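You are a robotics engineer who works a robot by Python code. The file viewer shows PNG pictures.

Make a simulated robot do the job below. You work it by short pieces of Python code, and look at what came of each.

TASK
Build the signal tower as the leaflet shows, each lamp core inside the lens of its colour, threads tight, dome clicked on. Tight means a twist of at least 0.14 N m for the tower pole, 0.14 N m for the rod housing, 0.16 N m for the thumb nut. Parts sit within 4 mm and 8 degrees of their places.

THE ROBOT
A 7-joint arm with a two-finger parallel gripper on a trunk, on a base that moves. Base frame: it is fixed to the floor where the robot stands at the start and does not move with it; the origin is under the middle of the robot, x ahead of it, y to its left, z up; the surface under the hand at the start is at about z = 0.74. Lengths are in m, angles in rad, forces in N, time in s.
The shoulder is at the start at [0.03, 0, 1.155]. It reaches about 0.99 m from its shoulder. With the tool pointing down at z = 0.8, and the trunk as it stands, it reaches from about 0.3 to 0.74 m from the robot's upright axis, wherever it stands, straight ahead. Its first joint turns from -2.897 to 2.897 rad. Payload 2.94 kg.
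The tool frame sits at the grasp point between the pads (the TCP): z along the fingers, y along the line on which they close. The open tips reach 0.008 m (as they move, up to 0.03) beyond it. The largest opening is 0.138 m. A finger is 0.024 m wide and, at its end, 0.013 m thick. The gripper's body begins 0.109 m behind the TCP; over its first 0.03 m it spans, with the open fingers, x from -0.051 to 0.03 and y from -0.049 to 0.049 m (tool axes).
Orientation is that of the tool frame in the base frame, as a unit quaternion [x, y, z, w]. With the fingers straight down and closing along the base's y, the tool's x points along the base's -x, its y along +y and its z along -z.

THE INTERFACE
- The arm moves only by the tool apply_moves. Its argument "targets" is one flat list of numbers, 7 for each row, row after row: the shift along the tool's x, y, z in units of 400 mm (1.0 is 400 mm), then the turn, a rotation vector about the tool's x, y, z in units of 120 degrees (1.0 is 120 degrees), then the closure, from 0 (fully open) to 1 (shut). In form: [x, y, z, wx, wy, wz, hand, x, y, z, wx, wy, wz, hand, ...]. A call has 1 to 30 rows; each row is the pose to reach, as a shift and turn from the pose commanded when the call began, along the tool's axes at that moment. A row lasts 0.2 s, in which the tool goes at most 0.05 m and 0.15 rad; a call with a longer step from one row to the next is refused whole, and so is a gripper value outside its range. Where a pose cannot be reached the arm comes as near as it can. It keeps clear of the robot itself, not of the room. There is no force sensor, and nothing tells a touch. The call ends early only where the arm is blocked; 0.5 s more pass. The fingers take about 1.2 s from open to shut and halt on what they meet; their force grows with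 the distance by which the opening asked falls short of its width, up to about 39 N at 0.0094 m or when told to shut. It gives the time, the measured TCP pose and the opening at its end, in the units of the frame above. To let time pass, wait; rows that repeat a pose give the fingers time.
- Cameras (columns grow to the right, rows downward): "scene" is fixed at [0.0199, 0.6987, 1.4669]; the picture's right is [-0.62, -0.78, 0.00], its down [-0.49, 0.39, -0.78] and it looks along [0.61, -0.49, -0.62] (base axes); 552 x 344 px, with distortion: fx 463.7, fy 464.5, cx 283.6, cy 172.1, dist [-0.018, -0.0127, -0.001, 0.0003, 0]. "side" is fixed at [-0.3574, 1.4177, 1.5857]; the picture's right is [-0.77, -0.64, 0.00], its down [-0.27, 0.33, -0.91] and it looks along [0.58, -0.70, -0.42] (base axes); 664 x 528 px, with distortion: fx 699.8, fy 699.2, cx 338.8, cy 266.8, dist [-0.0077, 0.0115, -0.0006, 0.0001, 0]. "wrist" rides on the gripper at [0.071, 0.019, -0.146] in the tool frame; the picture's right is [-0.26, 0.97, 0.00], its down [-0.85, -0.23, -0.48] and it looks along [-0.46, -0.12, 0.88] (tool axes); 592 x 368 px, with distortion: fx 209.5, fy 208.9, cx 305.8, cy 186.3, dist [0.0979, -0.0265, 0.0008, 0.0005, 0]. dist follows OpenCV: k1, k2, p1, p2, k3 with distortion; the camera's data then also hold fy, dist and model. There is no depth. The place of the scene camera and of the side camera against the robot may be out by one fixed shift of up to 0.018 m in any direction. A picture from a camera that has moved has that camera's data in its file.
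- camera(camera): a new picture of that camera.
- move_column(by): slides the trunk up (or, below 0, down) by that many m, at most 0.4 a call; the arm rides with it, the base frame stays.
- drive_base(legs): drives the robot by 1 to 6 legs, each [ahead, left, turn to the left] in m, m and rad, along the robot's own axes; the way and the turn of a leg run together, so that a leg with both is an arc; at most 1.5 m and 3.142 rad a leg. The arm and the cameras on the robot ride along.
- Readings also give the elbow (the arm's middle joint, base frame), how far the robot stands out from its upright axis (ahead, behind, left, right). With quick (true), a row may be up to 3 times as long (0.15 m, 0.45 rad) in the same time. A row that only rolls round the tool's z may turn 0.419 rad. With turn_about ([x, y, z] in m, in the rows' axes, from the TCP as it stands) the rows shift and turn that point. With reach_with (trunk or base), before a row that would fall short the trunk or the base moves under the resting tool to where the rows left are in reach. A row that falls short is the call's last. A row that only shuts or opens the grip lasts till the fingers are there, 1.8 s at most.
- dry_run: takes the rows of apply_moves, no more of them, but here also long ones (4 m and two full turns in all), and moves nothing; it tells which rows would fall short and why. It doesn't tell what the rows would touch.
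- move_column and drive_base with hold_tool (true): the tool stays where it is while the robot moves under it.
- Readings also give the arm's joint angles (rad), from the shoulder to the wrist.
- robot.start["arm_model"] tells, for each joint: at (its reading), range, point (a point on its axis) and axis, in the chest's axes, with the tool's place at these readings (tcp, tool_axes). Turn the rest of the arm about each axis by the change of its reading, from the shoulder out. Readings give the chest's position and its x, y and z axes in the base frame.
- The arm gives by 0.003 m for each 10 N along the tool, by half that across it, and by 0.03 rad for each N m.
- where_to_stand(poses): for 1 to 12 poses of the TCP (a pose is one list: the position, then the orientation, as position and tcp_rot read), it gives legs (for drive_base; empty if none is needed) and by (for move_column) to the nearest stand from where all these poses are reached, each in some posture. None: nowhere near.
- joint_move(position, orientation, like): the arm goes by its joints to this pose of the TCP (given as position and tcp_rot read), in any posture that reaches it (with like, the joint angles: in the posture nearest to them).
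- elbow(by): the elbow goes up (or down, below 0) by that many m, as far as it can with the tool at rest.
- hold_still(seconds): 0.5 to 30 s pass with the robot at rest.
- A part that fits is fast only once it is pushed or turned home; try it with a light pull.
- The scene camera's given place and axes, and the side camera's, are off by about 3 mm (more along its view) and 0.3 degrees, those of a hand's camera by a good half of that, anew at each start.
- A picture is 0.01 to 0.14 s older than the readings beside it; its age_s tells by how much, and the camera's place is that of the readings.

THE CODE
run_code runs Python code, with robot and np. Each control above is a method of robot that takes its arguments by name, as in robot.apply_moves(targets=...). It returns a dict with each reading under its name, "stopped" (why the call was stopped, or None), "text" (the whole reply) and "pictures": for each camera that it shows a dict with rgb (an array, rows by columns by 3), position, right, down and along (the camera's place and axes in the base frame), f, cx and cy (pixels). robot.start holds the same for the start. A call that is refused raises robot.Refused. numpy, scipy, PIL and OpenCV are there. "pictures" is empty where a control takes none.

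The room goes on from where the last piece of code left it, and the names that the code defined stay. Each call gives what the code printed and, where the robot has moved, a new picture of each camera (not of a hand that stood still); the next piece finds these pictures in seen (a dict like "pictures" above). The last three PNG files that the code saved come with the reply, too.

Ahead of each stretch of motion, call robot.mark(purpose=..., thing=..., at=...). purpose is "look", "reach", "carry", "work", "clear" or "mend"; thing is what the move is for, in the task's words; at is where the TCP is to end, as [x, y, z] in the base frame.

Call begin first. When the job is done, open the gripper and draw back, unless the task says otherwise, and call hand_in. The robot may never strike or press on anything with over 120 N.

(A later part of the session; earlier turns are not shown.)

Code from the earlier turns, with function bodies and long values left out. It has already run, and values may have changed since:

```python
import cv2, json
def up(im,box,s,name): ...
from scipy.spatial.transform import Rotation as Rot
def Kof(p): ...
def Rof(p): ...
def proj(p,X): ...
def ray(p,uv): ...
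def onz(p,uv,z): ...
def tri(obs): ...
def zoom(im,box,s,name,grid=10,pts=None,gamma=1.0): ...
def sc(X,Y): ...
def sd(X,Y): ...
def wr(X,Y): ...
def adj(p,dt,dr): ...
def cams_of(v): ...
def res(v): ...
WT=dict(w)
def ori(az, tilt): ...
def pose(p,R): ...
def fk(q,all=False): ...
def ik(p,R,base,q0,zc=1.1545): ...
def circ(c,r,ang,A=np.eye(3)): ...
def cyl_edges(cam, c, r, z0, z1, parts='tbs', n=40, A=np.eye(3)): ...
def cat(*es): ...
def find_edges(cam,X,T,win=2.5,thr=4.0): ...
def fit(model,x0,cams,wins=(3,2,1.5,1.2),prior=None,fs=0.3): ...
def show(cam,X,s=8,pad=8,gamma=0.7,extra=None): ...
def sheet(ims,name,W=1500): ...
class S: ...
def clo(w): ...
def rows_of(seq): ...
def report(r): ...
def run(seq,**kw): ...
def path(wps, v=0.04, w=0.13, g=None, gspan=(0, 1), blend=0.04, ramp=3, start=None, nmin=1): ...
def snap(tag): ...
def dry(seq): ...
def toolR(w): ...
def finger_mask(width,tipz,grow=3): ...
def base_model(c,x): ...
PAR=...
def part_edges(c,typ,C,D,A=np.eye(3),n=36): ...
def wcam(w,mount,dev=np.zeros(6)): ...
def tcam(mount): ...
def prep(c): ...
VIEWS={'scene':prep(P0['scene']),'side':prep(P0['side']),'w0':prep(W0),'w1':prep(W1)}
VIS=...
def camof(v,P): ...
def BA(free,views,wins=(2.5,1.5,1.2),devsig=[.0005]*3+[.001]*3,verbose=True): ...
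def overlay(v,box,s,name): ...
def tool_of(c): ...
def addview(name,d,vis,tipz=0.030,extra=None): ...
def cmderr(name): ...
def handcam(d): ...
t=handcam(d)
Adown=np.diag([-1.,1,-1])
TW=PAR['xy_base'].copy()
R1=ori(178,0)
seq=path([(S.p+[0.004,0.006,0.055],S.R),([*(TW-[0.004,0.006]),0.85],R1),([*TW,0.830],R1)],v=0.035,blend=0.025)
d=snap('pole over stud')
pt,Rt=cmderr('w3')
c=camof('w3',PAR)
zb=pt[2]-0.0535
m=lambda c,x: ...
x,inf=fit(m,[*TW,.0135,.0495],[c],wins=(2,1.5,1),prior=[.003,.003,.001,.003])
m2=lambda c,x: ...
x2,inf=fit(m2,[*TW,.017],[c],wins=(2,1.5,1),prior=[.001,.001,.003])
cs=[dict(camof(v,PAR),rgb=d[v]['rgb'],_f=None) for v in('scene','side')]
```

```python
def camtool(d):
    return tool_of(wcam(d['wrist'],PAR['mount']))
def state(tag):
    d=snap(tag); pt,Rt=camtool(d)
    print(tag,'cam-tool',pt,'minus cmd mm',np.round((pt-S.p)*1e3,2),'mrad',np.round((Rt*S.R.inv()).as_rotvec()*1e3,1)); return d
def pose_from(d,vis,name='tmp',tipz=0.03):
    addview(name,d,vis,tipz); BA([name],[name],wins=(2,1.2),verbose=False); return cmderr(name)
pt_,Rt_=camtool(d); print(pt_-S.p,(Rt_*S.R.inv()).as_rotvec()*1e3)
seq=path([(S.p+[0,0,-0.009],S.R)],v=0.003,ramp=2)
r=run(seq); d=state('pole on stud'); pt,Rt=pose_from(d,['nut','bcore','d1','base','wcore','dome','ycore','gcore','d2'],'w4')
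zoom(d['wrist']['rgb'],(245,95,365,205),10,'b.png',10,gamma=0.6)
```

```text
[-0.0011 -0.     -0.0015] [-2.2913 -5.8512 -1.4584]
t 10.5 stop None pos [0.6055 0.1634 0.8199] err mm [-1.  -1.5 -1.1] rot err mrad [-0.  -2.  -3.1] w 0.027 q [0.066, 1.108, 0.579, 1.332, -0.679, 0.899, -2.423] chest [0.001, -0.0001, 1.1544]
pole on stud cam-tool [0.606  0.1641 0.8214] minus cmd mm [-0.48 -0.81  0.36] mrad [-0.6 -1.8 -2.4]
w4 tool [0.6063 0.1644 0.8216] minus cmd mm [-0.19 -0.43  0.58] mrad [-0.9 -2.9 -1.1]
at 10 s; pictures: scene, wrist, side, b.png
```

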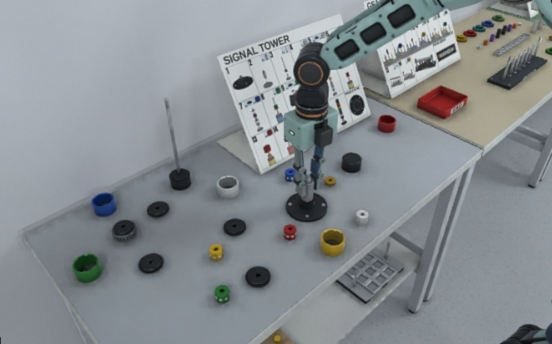

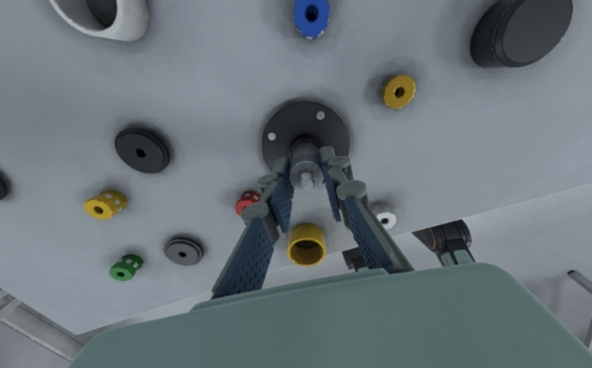

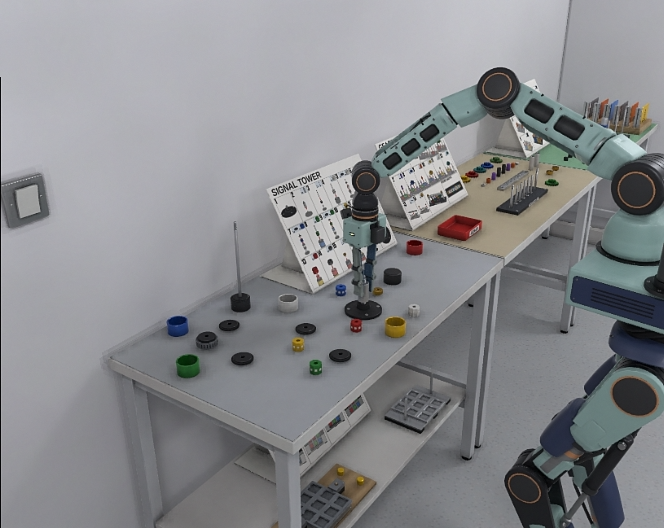

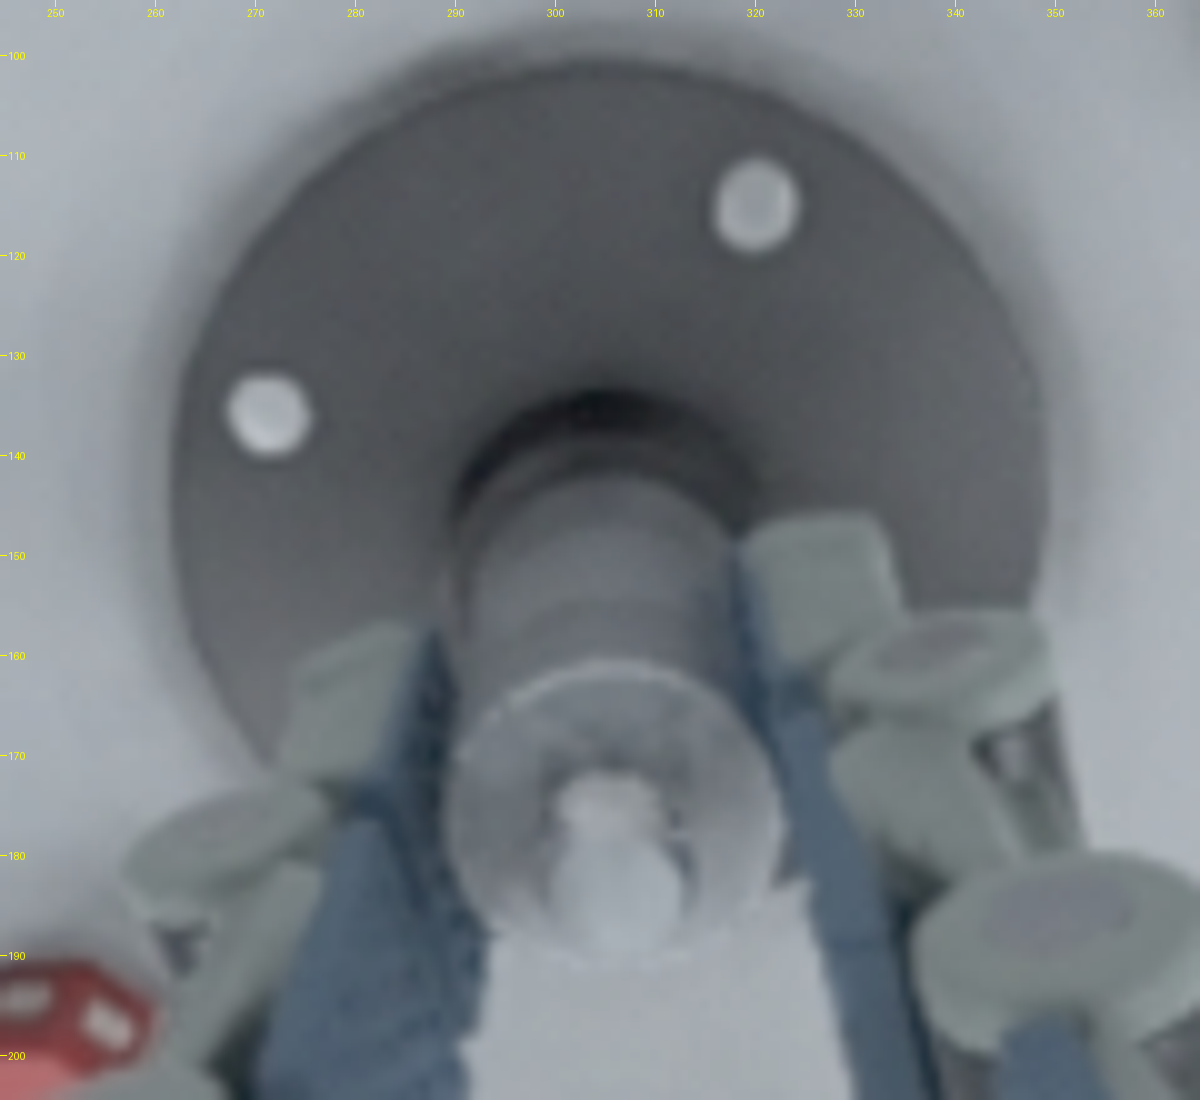

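```python
def screw(ang,dz,w=0.145,center=None,ramp=2,g=None):
    # clockwise seen from above by ang (rad) about the upright through center, sinking by dz
    n=int(np.ceil(abs(ang)/w))
    while True:
        sp=np.minimum(1,np.minimum(np.arange(1,n+1),np.arange(n,0,-1))/ramp)
        if sp.sum()*w>=abs(ang): break
        n+=1
    u=np.cumsum(sp)/sp.sum(); c=S.p.copy() if center is None else np.r_[center[:2],S.p[2]]
    out=[]
    for t in u:
        Rz=Rot.from_euler('z',-ang*t); out.append((c+Rz.apply(S.p-c)+[0,0,-dz*t],Rz*S.R,S.g if g is None else g))
    return out
robot.mark(purpose='work',thing='tower pole',at=[*map(float,TW),0.815])
r=run(screw(np.deg2rad(178),0.0035)); d=state('pole half turn')
pt,Rt=pose_from(d,['nut','bcore','d1','base','wcore','dome','ycore','rcore','d2'],'w5')
overlay('w5',(0,0,592,330),2.5,'a.png')
zoom(d['wrist']['rgb'],(245,95,365,205),10,'b.png',10,gamma=0.6)
```

```text
t 15.3 stop None pos [0.6063 0.1633 0.8179] err mm [-0.2 -1.6  0.4] rot err mrad [ 2. -6.  4.] w 0.027 q [-0.321, 1.026, -0.075, 1.328, 0.093, 0.785, 0.213] chest [0.0009, -0.0001, 1.1545]
pole half turn cam-tool [0.609  0.1652 0.819 ] minus cmd mm [2.46 0.34 1.47] mrad [ 3.4 -4.6  4.6]
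w5 tool [0.6082 0.1652 0.8187] minus cmd mm [1.7  0.31 1.17] mrad [ 3.  -3.7  4.3]
at 15 s; pictures: scene, wrist, side, a.png, b.png
```

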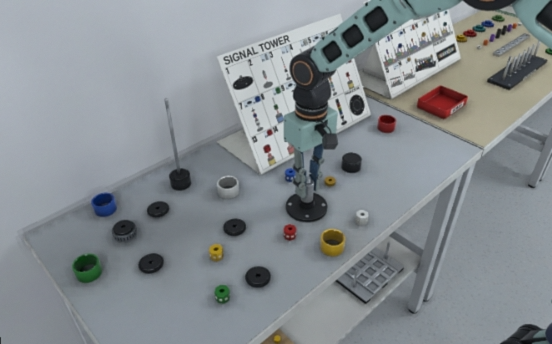

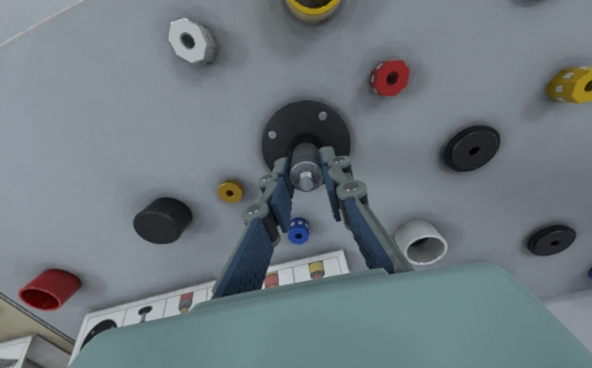

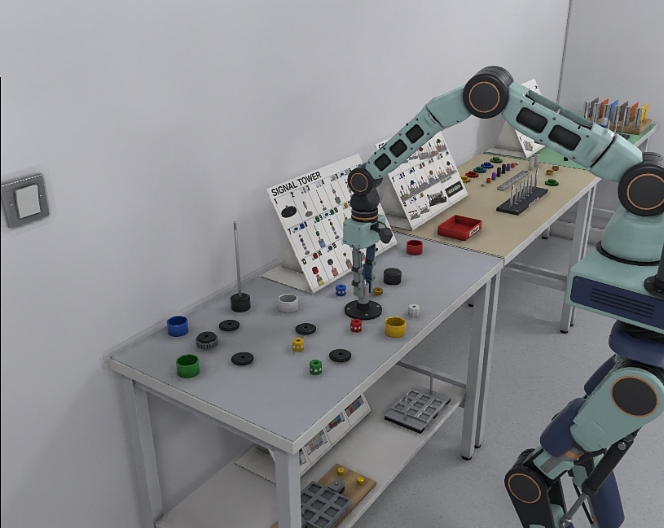

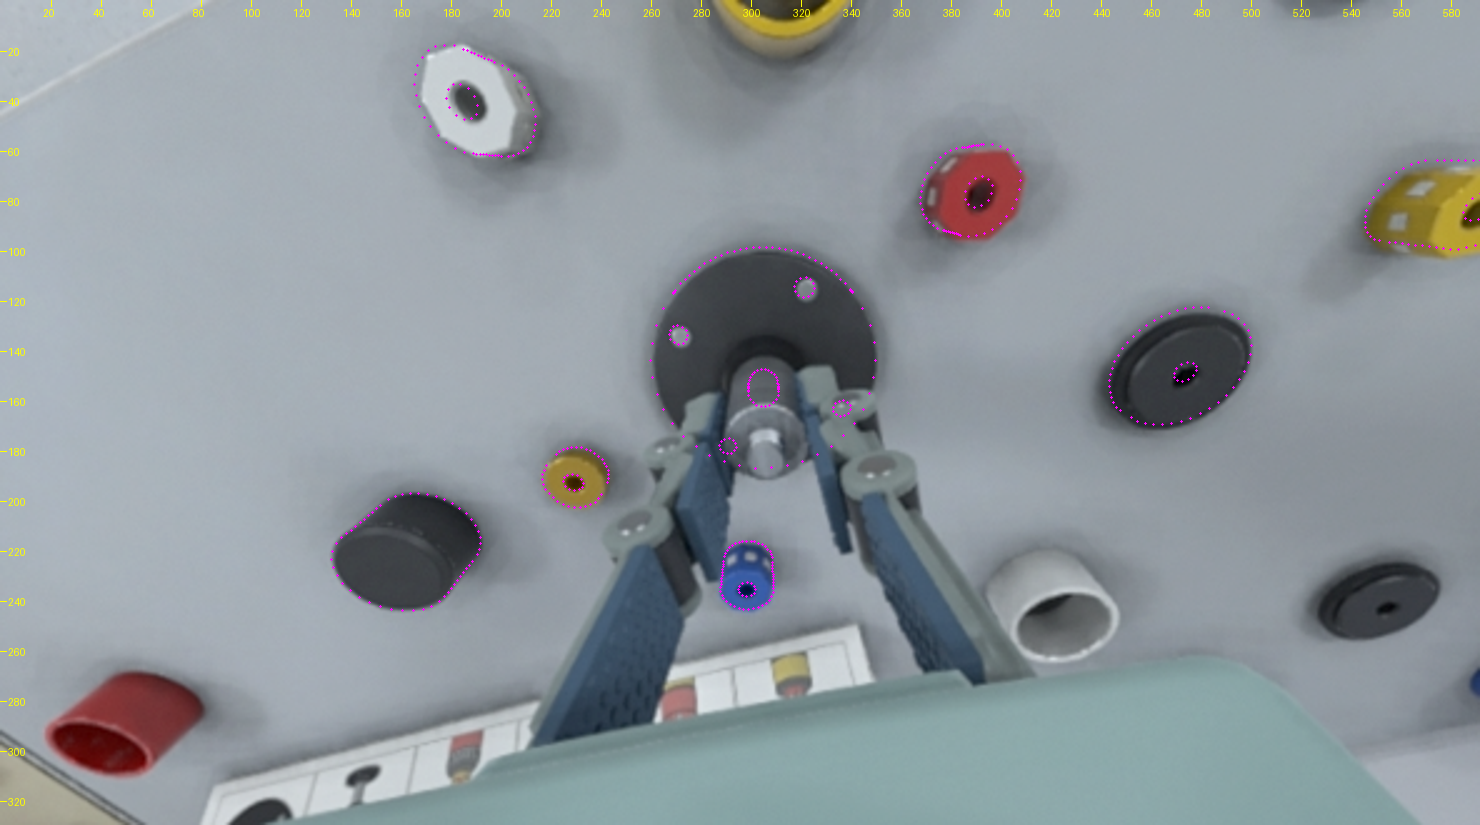

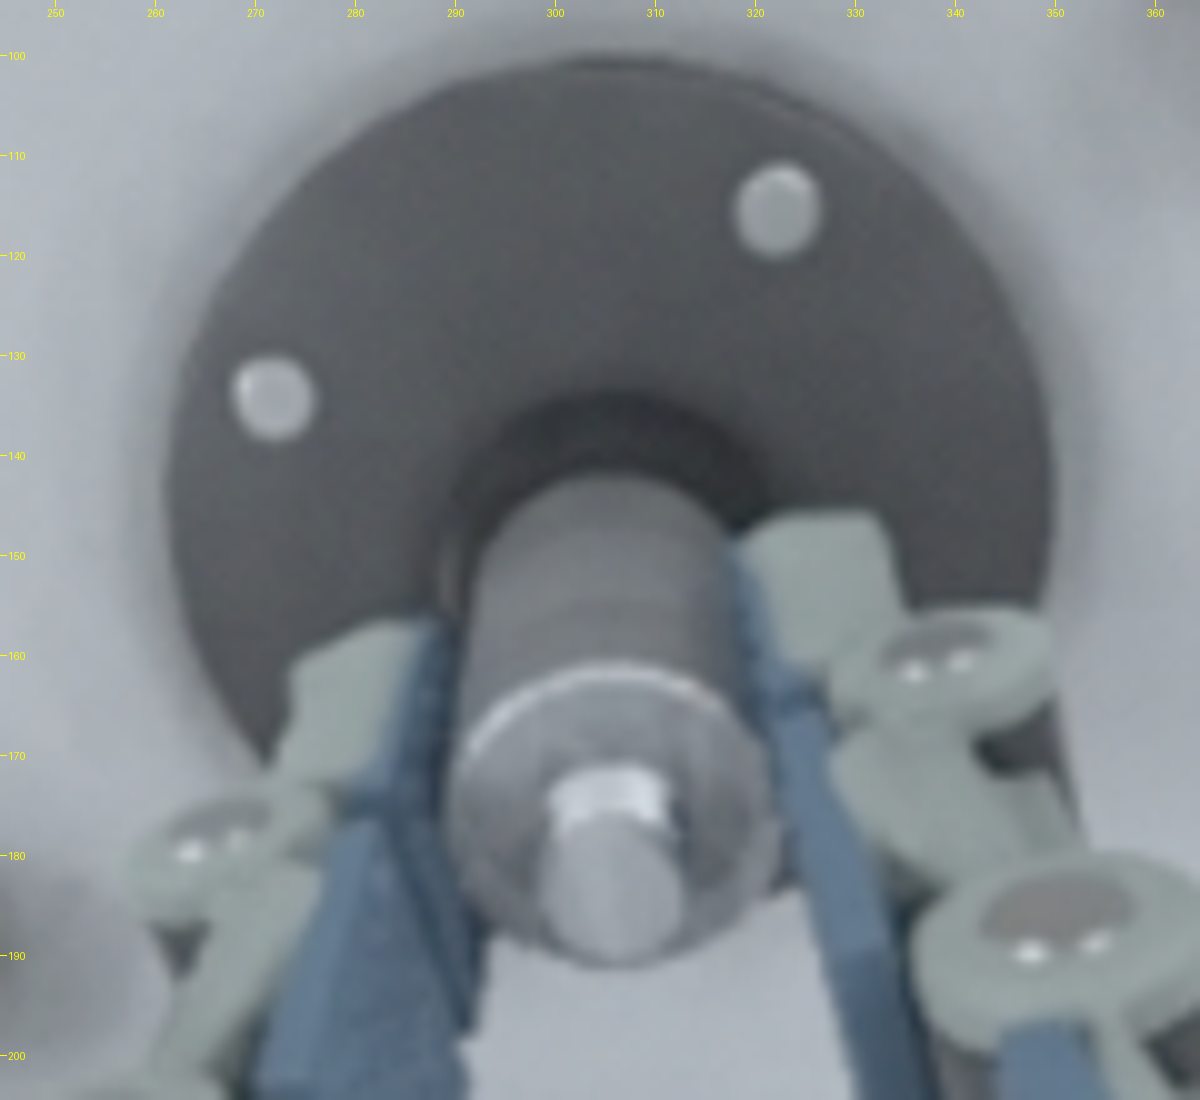

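```python
def prism_edges(cam,C,R,h,th,N=8,A=np.eye(3),k=3):
    C=np.array(C,float); v=A.T@(cam['position']-C)
    a=th+np.arange(N+1)*2*np.pi/N; V=np.c_[R*np.cos(a),R*np.sin(a),0*a]
    az=np.arctan2(v[1],v[0]); X=[];T=[];ok=[]
    tt=np.linspace(0.25,0.75,k)[:,None]
    front=[]
    for i in range(N):
        mid=(V[i]+V[i+1])/2; front.append(mid[:2]@(v[:2]-mid[:2])>0)
    for i in range(N):
        e=V[i+1]-V[i]; z=0 if front[i] else h
        X.append(V[i]+tt*e+[0,0,z]);T.append(np.tile(e/np.linalg.norm(e),(k,1)))
    sil=[i for i in range(N) if front[i]!=front[i-1]]
    while len(sil)<2: sil.append(0)
    for i in sil[:2]: X.append(V[i]+tt*[0,0,h]);T.append(np.tile([0,0,1.],(k,1)))
    return C+np.vstack(X)@A.T,np.vstack(T)@A.T
_pe=part_edges
def part_edges(c,typ,C,D,A=np.eye(3),n=36):
    C=np.array(C,float)
    if typ=='lens': return cat(cyl_edges(c,C,D[0],0,D[1],'bs',n,A),cyl_edges(c,C,D[2],0,D[1],'t',n,A))
    if typ=='core': return cat(cyl_edges(c,C,D[0],0,D[1],'fb',16,A),cyl_edges(c,C,D[2],0,D[1],'t',24,A))
    return _pe(c,typ,C,D,A,n)
PAR['lens']=np.array([.0242,.030,.0215])
def held_mask(r,z0,z1,grow=2):
    m=np.zeros((368,592),np.uint8); a=np.linspace(0,6.3,30)
    X=np.vstack([np.c_[r*np.cos(a),r*np.sin(a),z+0*a] for z in(z0,z1)])
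    cv2.fillConvexPoly(m,cv2.convexHull(proj(WT,X).round().astype(np.int32)),1)
    return cv2.dilate(m,np.ones((2*grow+1,2*grow+1),np.uint8))>0
for v in('w3','w4','w5'): VIEWS[v]['mask']=VIEWS[v]['mask']|held_mask(.014,-.01,.056)
VIS['w3']+=['ycore','gcore','d2','ylens']; VIS['w4']+=['wlens','ylens']; VIS['w5']+=['wlens','rlens','d4']
DEV=[.0008]*3+[.002]*3
BA(list(PAR),list(VIEWS),wins=(3,2,1.3),devsig=DEV,verbose=False)
for k in('zt','xy_base','mount','w0','w1','w2','w3','w4','w5','base','core','disc','lens','nut','dome','f0','f1','bias'): print(k,PAR[k])
for v in('w2','w3','w4','w5'): cmderr(v)
overlay('w5',(0,0,592,330),2.5,'a.png');overlay('w4',(0,0,592,330),2.5,'b.png')
```

```text
zt [0.7378]
xy_base [0.6069 0.165 ]
mount [-0.0003  0.0001  0.0001 -0.0015  0.0003 -0.0028]
w0 [ 0.0002 -0.0005  0.0002 -0.0004 -0.0004 -0.0014]
w1 [-0.0004  0.0006 -0.0006  0.0004 -0.0002 -0.0023]
w2 [ 0.0002 -0.     -0.     -0.0008  0.0007 -0.0009]
w3 [ 0.0006  0.      0.0007  0.0004  0.0011 -0.0007]
w4 [ 0.0002  0.0006  0.0001 -0.0002 -0.0007  0.0001]
w5 [-0.0009 -0.0006 -0.0003 -0.0013  0.0026  0.005 ]
base [ 0.048   0.0073  0.0383 -0.6961  0.0038  0.0058  0.0232  0.0332  0.0103]
core [0.0131 0.023  0.0046]
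disc [0.0248 0.003  0.0072 0.0043 0.0095]
lens [0.0244 0.0304 0.0216]
nut [0.0135 0.0041 0.0139 0.0044]
dome [0.0246 0.0286]
f0 [0.07   0.0095]
f1 [0.0307 0.0307]
bias [-0.1328 -0.0598 -0.1669]
w2 tool [0.5018 0.0198 0.7918] minus cmd mm [-1.65 -0.29  0.76] mrad [-1.5 -2.1 -3.1]
w3 tool [0.6058 0.165  0.8293] minus cmd mm [-0.65  0.09 -0.72] mrad [-1.9 -4.7 -2.2]
w4 tool [0.6063 0.1646 0.8214] minus cmd mm [-0.16 -0.24  0.38] mrad [-0.7 -2.5 -2.3]
w5 tool [0.6078 0.1648 0.8185] minus cmd mm [ 1.32 -0.04  0.99] mrad [ 2.1 -2.   9.7]
at 15 s; pictures: a.png, b.png
```

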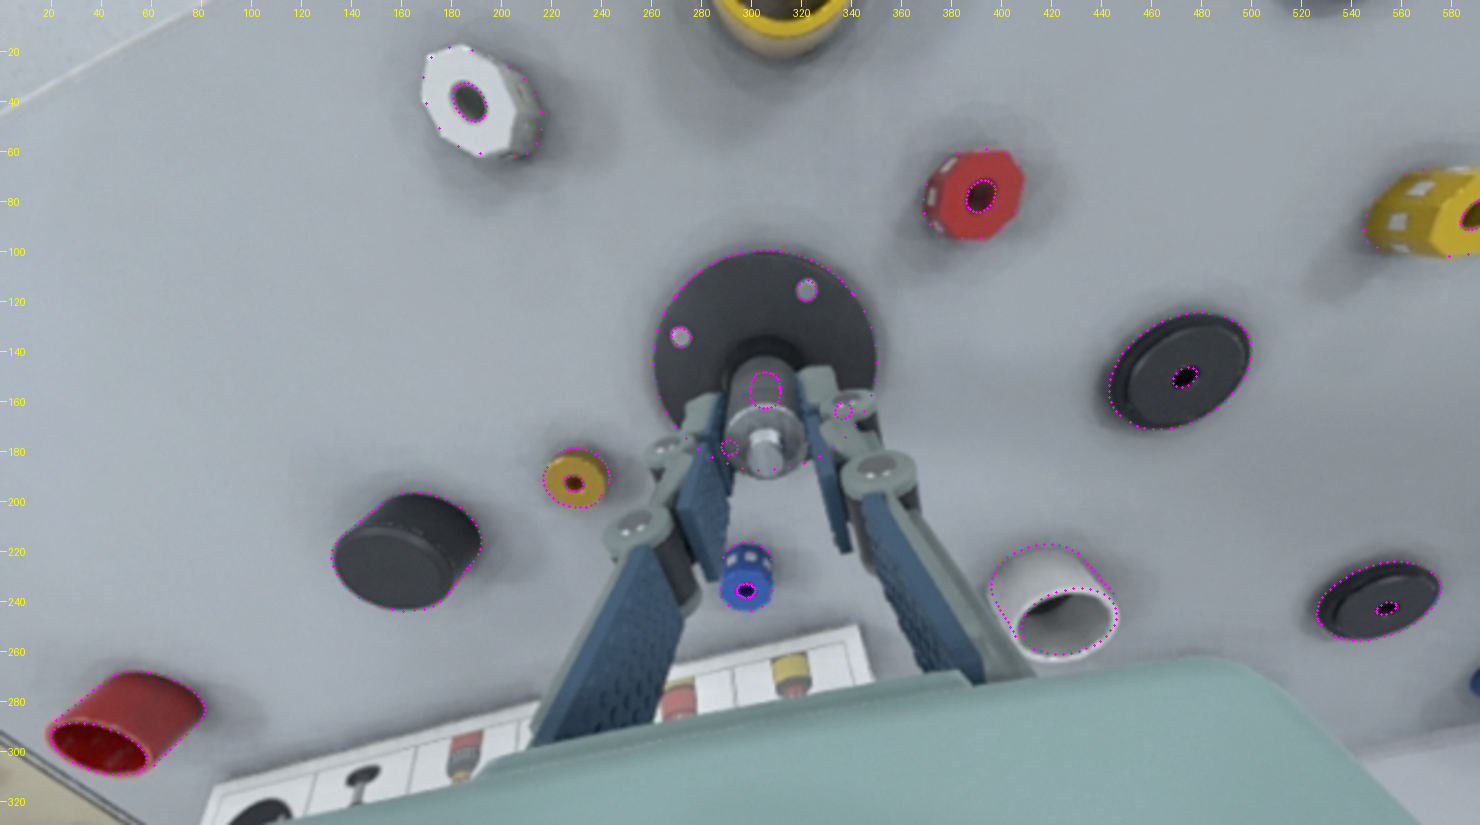

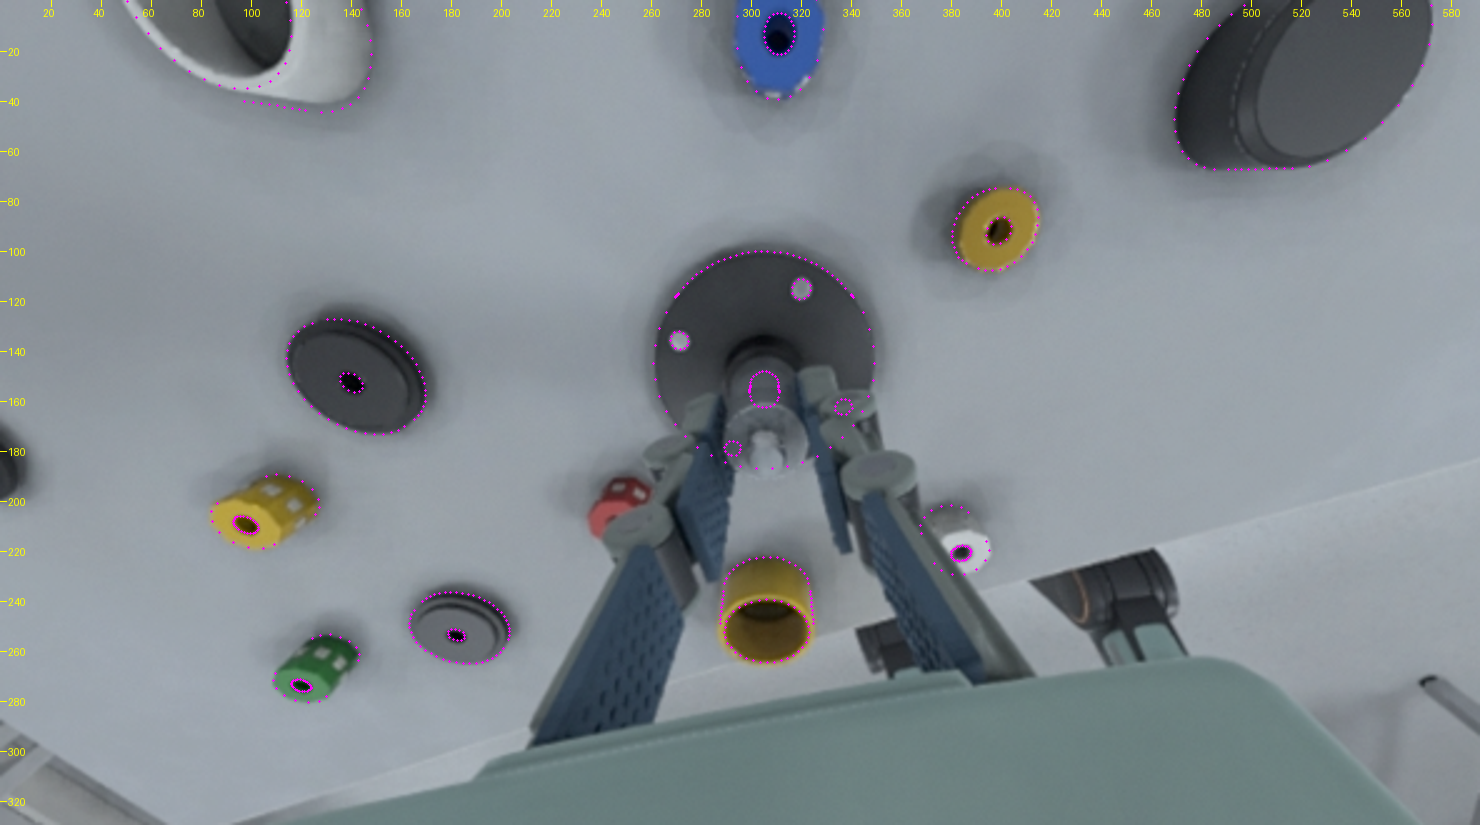

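```python
r=run(screw(np.deg2rad(176),0.0022)); d=state('pole one turn'); print(r['text'])
def pose_from(d,vis,name='tmp',tipz=0.03,extra=None):
    addview(name,d,vis,tipz,extra); BA([name],[name],wins=(3,2,1.3),devsig=[.001]*3+[.004]*3,verbose=False); return cmderr(name)
HM=held_mask(.014,-.01,.056)
pt,Rt=pose_from(d,['nut','bcore','d1','base','wcore','dome','ycore','gcore','d2','ylens'],'w6',extra=HM)
def fixedzoom(d,X,pad=22,s=9,gamma=0.7):
    return [show(dict(camof(v,PAR),rgb=d[v]['rgb']),[X],s,pad,gamma) for v in('scene','side')]
sheet([zoom(d['wrist']['rgb'],(255,95,355,205),7,None,10,gamma=0.6)]+fixedzoom(d,[*TW,0.762],20,9),'b.png',1500)
```

```text
t 20.3 stop None pos [0.6054 0.1627 0.8177] err mm [-1.1 -2.2  2.4] rot err mrad [ 2.1 -1.9 -5.8] w 0.027 q [-0.686, 1.166, -0.71, 1.326, 0.829, 0.951, 2.871] chest [-0.0001, 0.0007, 1.1548]
pole one turn cam-tool [0.6051 0.1641 0.8189] minus cmd mm [-1.38 -0.81  3.63] mrad [ 2.1 -1.4 -2.5]
time: 20.3
position: [0.6054, 0.1627, 0.8177]
tcp_rot: [0.999, 0.032, 0.001, -0.001]
gripper_width: 0.027
joint angles: [-0.686, 1.166, -0.71, 1.326, 0.829, 0.951, 2.871]
elbow: [0.3071, 0.2, 1.2745]
joints allow a turn about the tool's z of: [0.175, -6.283]
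trunk travel left (down, up): [-0.375, 0.079]
robot x, y, heading: [-0.0016, 0.0002, -0.001]
stands out: [0.703, 0.283, 0.283, 0.283]
chest position: [-0.0001, 0.0007, 1.1548]
chest axes: [[1.0, 0.0, 0.0006], [0.0, 1.0, -0.0001], [-0.0006, 0.0001, 1.0]]
w6 tool [0.606  0.165  0.8176] minus cmd mm [-0.45  0.14  2.25] mrad [ 1.5 -3.  -0.7]
at 20 s; pictures: scene, wrist, side, b.png
```

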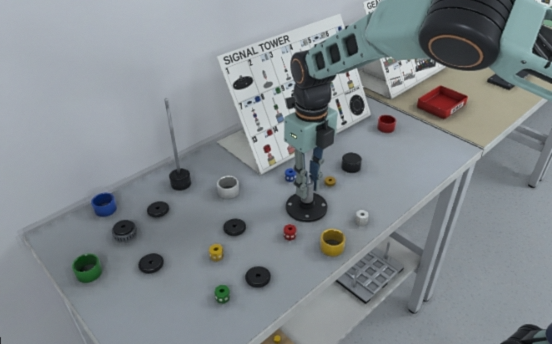

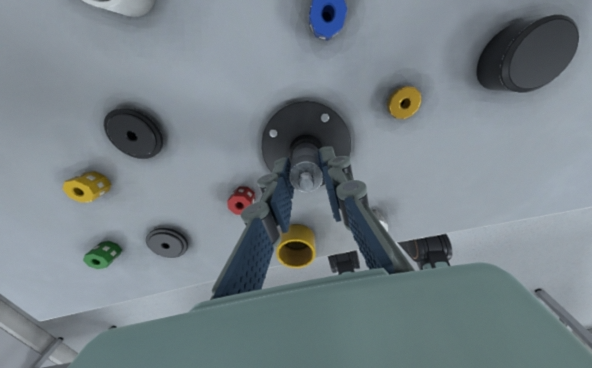

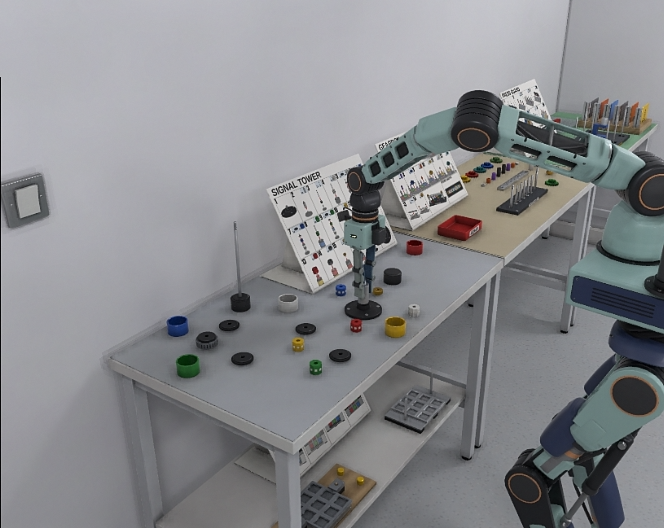

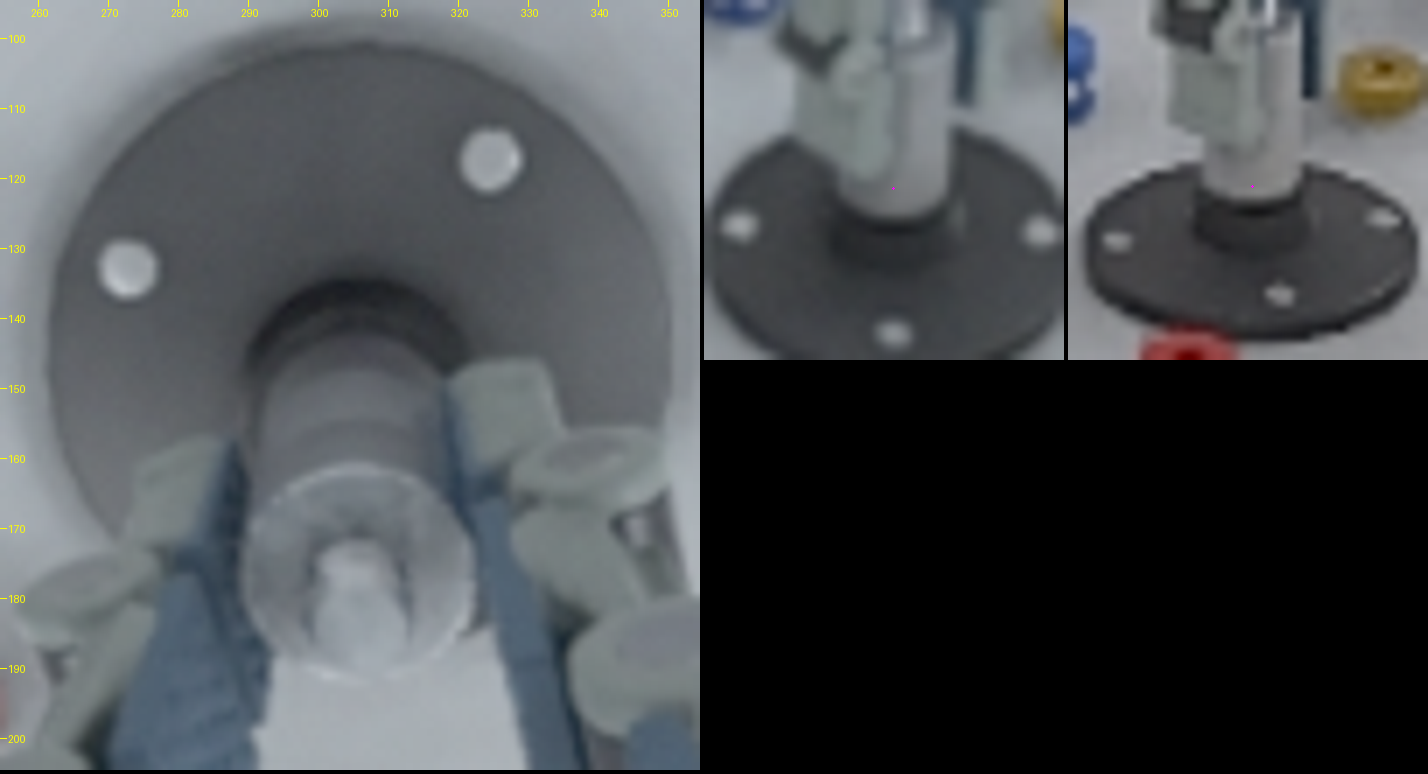

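```python
def regrip(ang,wopen,wgrip,dp=(0,0,0)):
    p=S.p.copy();R=S.R
    seq=[(p,R,clo(wopen))]+screw(-ang,0,w=0.41,g=clo(wopen))
    if np.any(dp): seq.append((p+dp,seq[-1][1],clo(wopen)))
    seq.append((seq[-1][0],seq[-1][1],clo(wgrip)))
    return seq
seq=regrip(np.deg2rad(354),0.040,0.021); print(len(seq)); dry(seq)
r=run(seq); d=state('regripped'); pt,Rt=pose_from(d,['nut','bcore','d1','base','wcore','dome','ycore','gcore','d2','ylens'],'w7',extra=HM)
r=run(screw(np.deg2rad(178),0,w=0.3)); d=state('pole 1.5 turn'); pt,Rt=pose_from(d,['nut','bcore','d1','base','wcore','dome','ycore','rcore','rlens','d4'],'w8',extra=HM)
sheet([zoom(d['wrist']['rgb'],(255,95,355,205),7,None,10,gamma=0.6)]+fixedzoom(d,[*TW,0.762],20,9),'b.png',1500)
```

```text
19
every row is in reach
t 25.2 stop None pos [0.6062 0.1638 0.8134] err mm [-0.3 -1.1 -1.9] rot err mrad [-2.   0.   0.9] w 0.027 q [0.058, 1.126, 0.572, 1.316, -0.679, 0.897, -2.429] chest [0.0004, 0.0007, 1.1552]
regripped cam-tool [0.6069 0.1654 0.8139] minus cmd mm [ 0.46  0.52 -1.4 ] mrad [-2.2  2.   2.3]
w7 tool [0.607  0.1653 0.8146] minus cmd mm [ 0.54  0.38 -0.66] mrad [-2.4  1.1  1. ]
t 28.0 stop None pos [0.6064 0.163  0.8129] err mm [-0.1 -1.9 -2.4] rot err mrad [ 4. -2. -0.] w 0.027 q [-0.323, 1.035, -0.079, 1.328, 0.101, 0.778, 0.209] chest [0.0003, -0.0008, 1.1546]
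pole 1.5 turn cam-tool [0.6062 0.1653 0.8134] minus cmd mm [-0.29  0.45 -1.9 ] mrad [ 2.1 -0.6  0.4]
w8 tool [0.6069 0.1648 0.8137] minus cmd mm [ 0.42 -0.04 -1.56] mrad [ 3.1 -1.2  5.9]
at 28 s; pictures: scene, wrist, side, b.png
```

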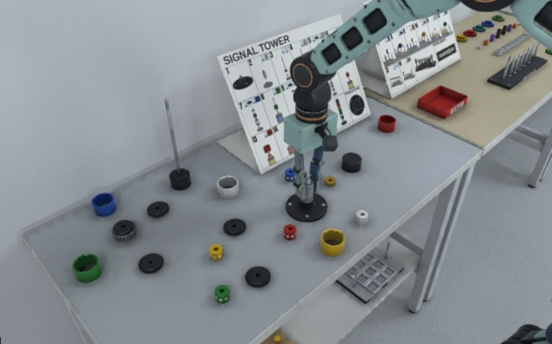

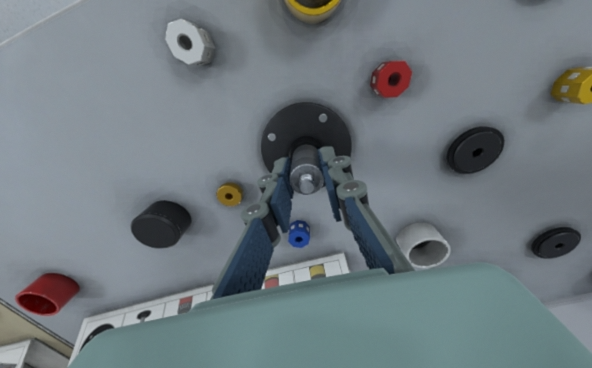

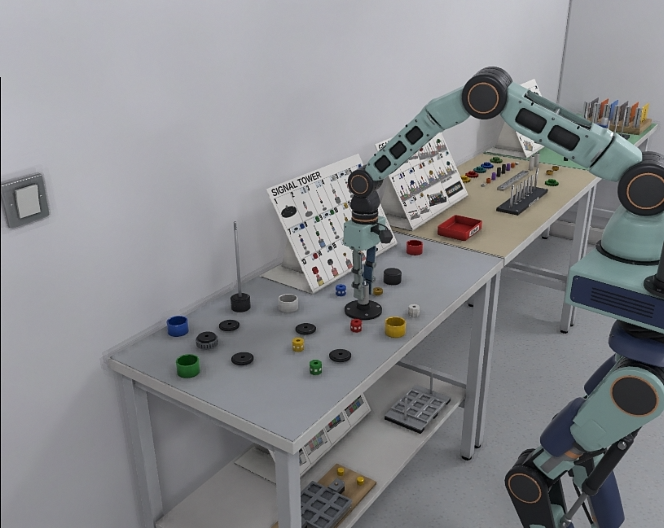

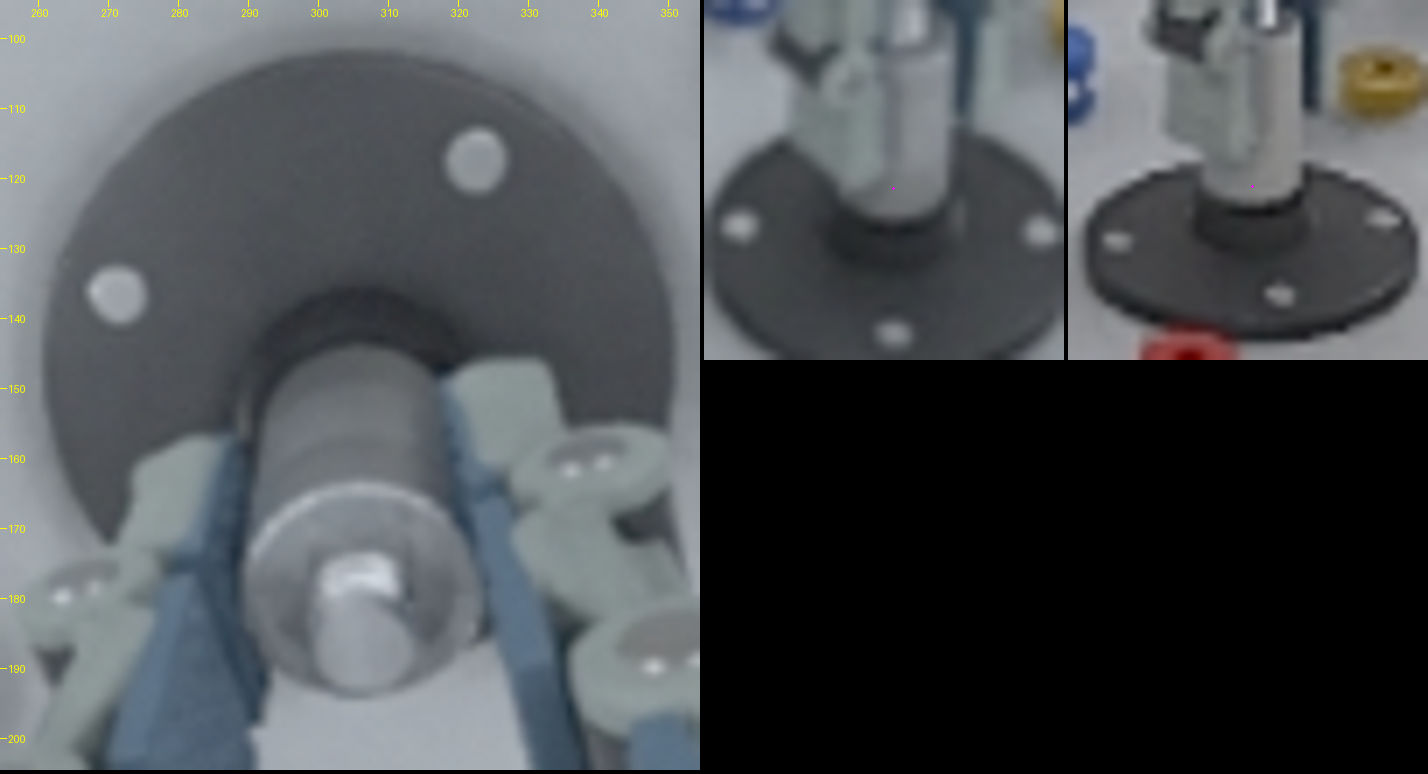

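```python
VA=['nut','bcore','d1','base','wcore','dome','ycore','gcore','d2','ylens']; VB=['nut','bcore','d1','base','wcore','dome','ycore','rcore','rlens','d4']
r=run(screw(np.deg2rad(170),0,w=0.3)); d=state('pole 2 turns'); pt,Rt=pose_from(d,VA,'w9',extra=HM)
def pole_h(d):
    cs=[dict(camof(v,PAR),rgb=d[v]['rgb'],_f=None) for v in('scene','side')]
    m=lambda c,x: cyl_edges(c,[*TW,PAR['zt'][0]+x[0]],0.0133,0,0,'b',30)
    return [fit(m,[0.025],[c],wins=(2,1.5))[0][0] for c in cs]
for k in S.pics[3:]: print(k['tag'],np.round(pole_h(k),4))
sheet([zoom(d['wrist']['rgb'],(255,95,355,205),7,None,10,gamma=0.6)]+fixedzoom(d,[*TW,0.762],20,9),'b.png',1500)
```

```text
t 31.0 stop None pos [0.6073 0.1636 0.8125] err mm [ 0.8 -1.3 -2.8] rot err mrad [ 2.2 -1.8 -2.3] w 0.027 q [-0.675, 1.161, -0.693, 1.326, 0.815, 0.941, 2.768] chest [0.0006, -0.0007, 1.1539]
pole 2 turns cam-tool [0.6064 0.1647 0.8119] minus cmd mm [-0.08 -0.19 -3.36] mrad [ 2.8 -2.5 -2.3]
w9 tool [0.6069 0.165  0.8131] minus cmd mm [ 0.39  0.13 -2.19] mrad [ 3.8 -2.4 -3.6]
pole on stud [0.0312 0.0308]
pole half turn [0.0279 0.0277]
pole one turn [0.0268 0.027 ]
regripped [0.027  0.0269]
pole 1.5 turn [0.0264 0.0262]
pole 2 turns [0.0257 0.0251]
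at 31 s; pictures: scene, wrist, side, b.png
```

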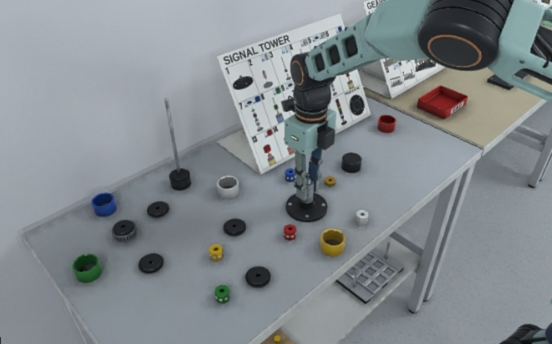

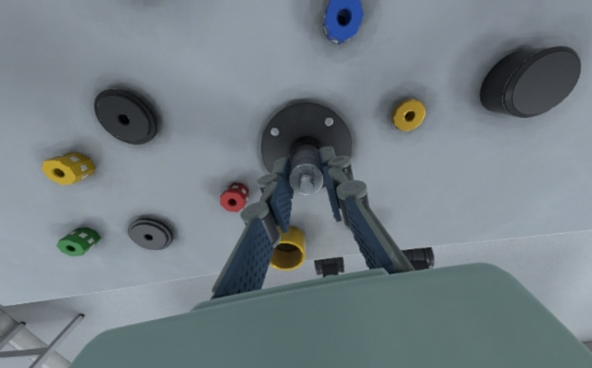

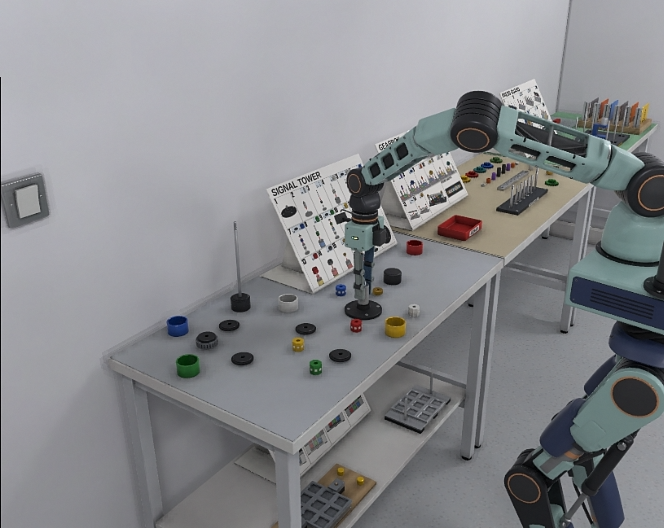

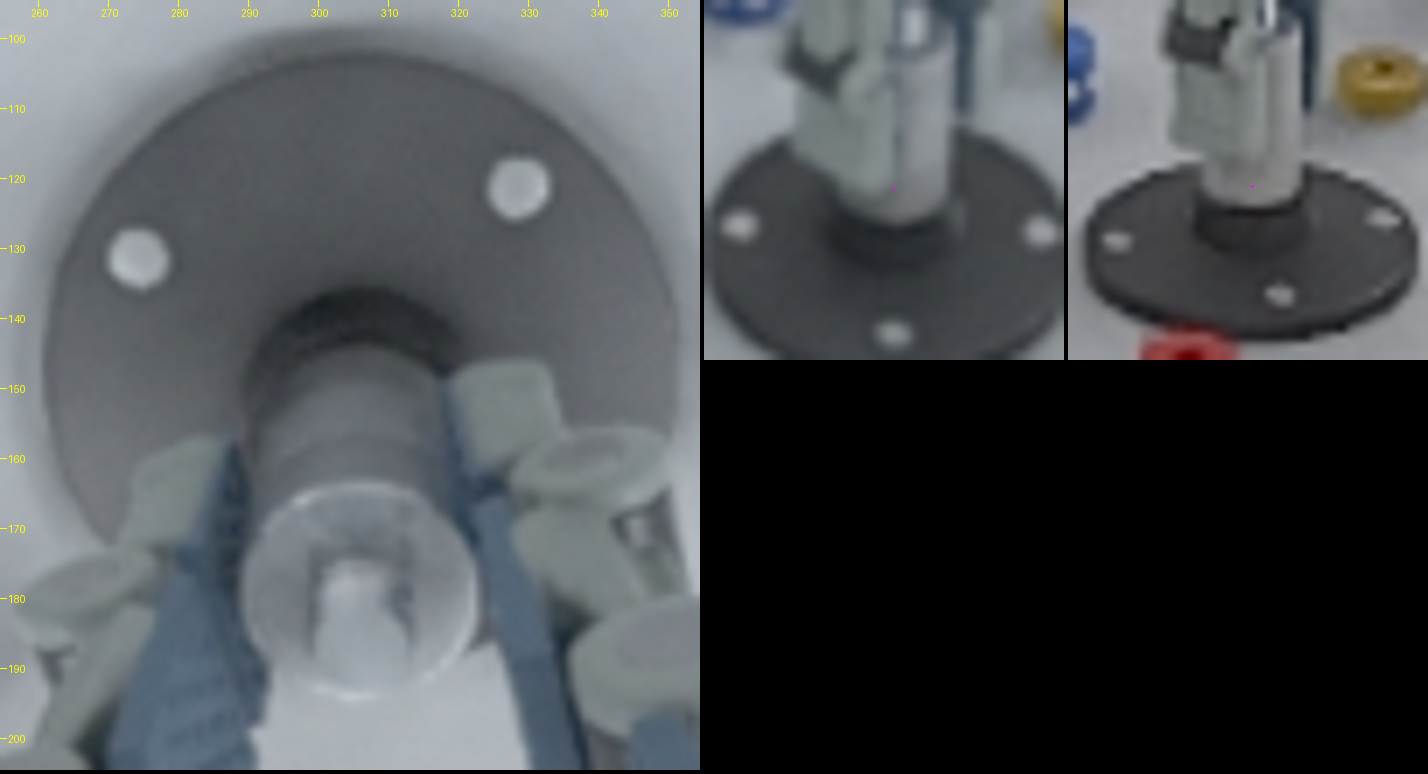

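```python
seq=regrip(np.deg2rad(348),0.040,0.021); r=run(seq)
r=run(screw(np.deg2rad(150),0,w=0.3)); d=state('pole 2.4 turn'); pt,Rt=pose_from(d,VB,'w10',extra=HM); print(pole_h(d))
sheet([zoom(d['wrist']['rgb'],(255,95,355,205),7,None,10,gamma=0.6)]+fixedzoom(d,[*TW,0.762],20,9),'b.png',1500)
```

```text
t 36.3 stop None pos [0.6052 0.1639 0.8174] err mm [-1.3 -1.   2.1] rot err mrad [2.1 4.  2.9] w 0.027 q [0.063, 1.117, 0.576, 1.321, -0.67, 0.902, -2.436] chest [-0.0009, 0.0004, 1.1538]
t 38.7 stop None pos [0.6067 0.1638 0.8159] err mm [ 0.2 -1.1  0.6] rot err mrad [ 1.5 -5.8  8.5] w 0.027 q [-0.26, 1.025, 0.026, 1.33, -0.031, 0.78, -0.201] chest [-0.0006, 0.0004, 1.1537]
pole 2.4 turn cam-tool [0.6071 0.166  0.8158] minus cmd mm [0.63 1.08 0.46] mrad [ 2.5 -4.4  8.2]
w10 tool [0.6076 0.1652 0.8167] minus cmd mm [1.14 0.27 1.41] mrad [ 2.3 -6.1 11.2]
[np.float64(0.024307882070729363), np.float64(0.024656281491056337)]
at 39 s; pictures: scene, wrist, side, b.png
```

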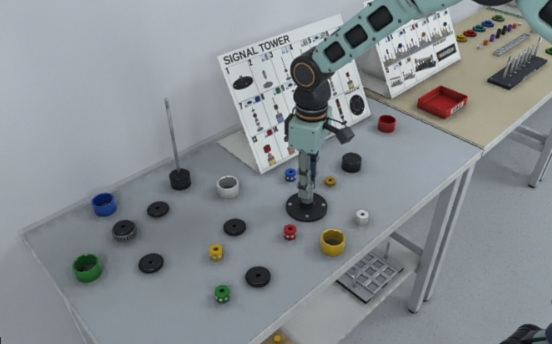

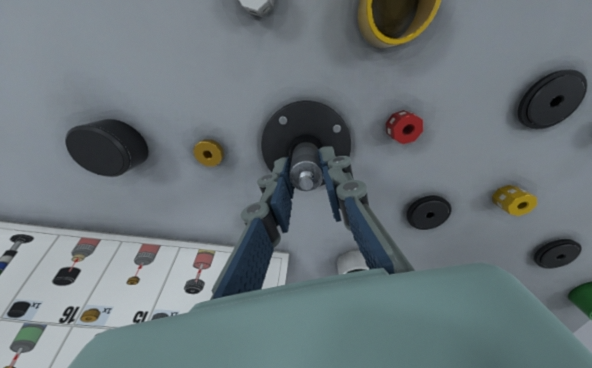

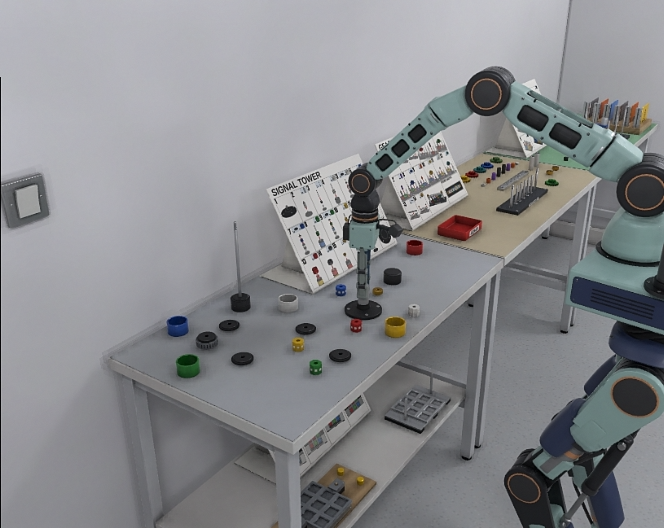

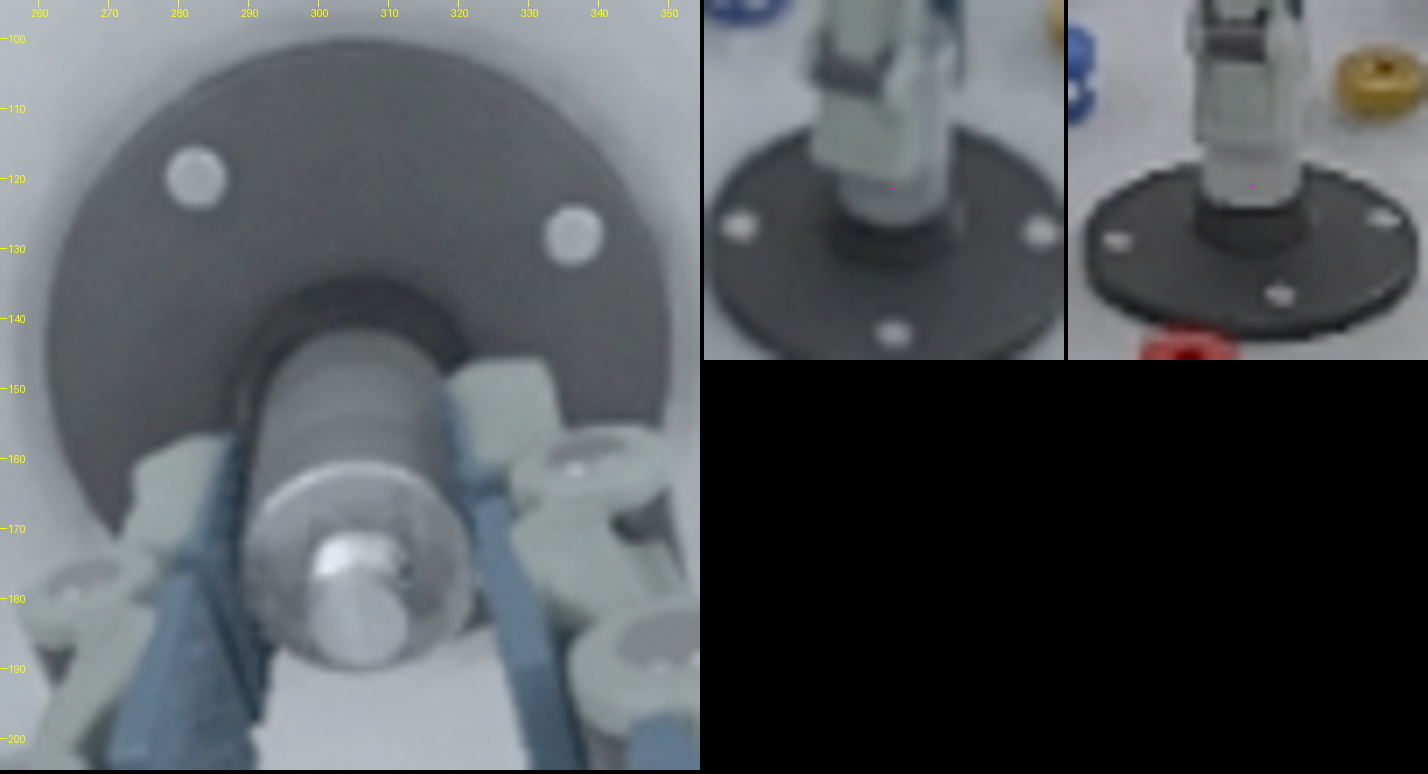

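```python
r=run(screw(np.deg2rad(40),0,w=0.15)); d=state('pole 2.5 turn'); pt,Rt=pose_from(d,VB,'w11',extra=HM); print(pole_h(d))
sheet([zoom(k['wrist']['rgb'],(275,135,335,200),11,None,10,gamma=0.6) for k in S.pics[-2:]],'b.png',1500)
```

```text
t 40.1 stop None pos [0.6067 0.1634 0.8157] err mm [ 0.2 -1.5  0.4] rot err mrad [ 3.1 -8.4  3.1] w 0.027 q [-0.354, 1.028, -0.127, 1.332, 0.154, 0.782, 0.386] chest [-0.0004, 0.0003, 1.1537]
pole 2.5 turn cam-tool [0.6087 0.1649 0.8166] minus cmd mm [2.23 0.   1.29] mrad [ 1.1 -6.4  3.9]
w11 tool [0.6076 0.1647 0.8163] minus cmd mm [ 1.15 -0.2   1.05] mrad [ 0.8 -6.  22.2]
[np.float64(0.024212610118132902), np.float64(0.024589305562199286)]
at 40 s; pictures: scene, wrist, side, b.png
```

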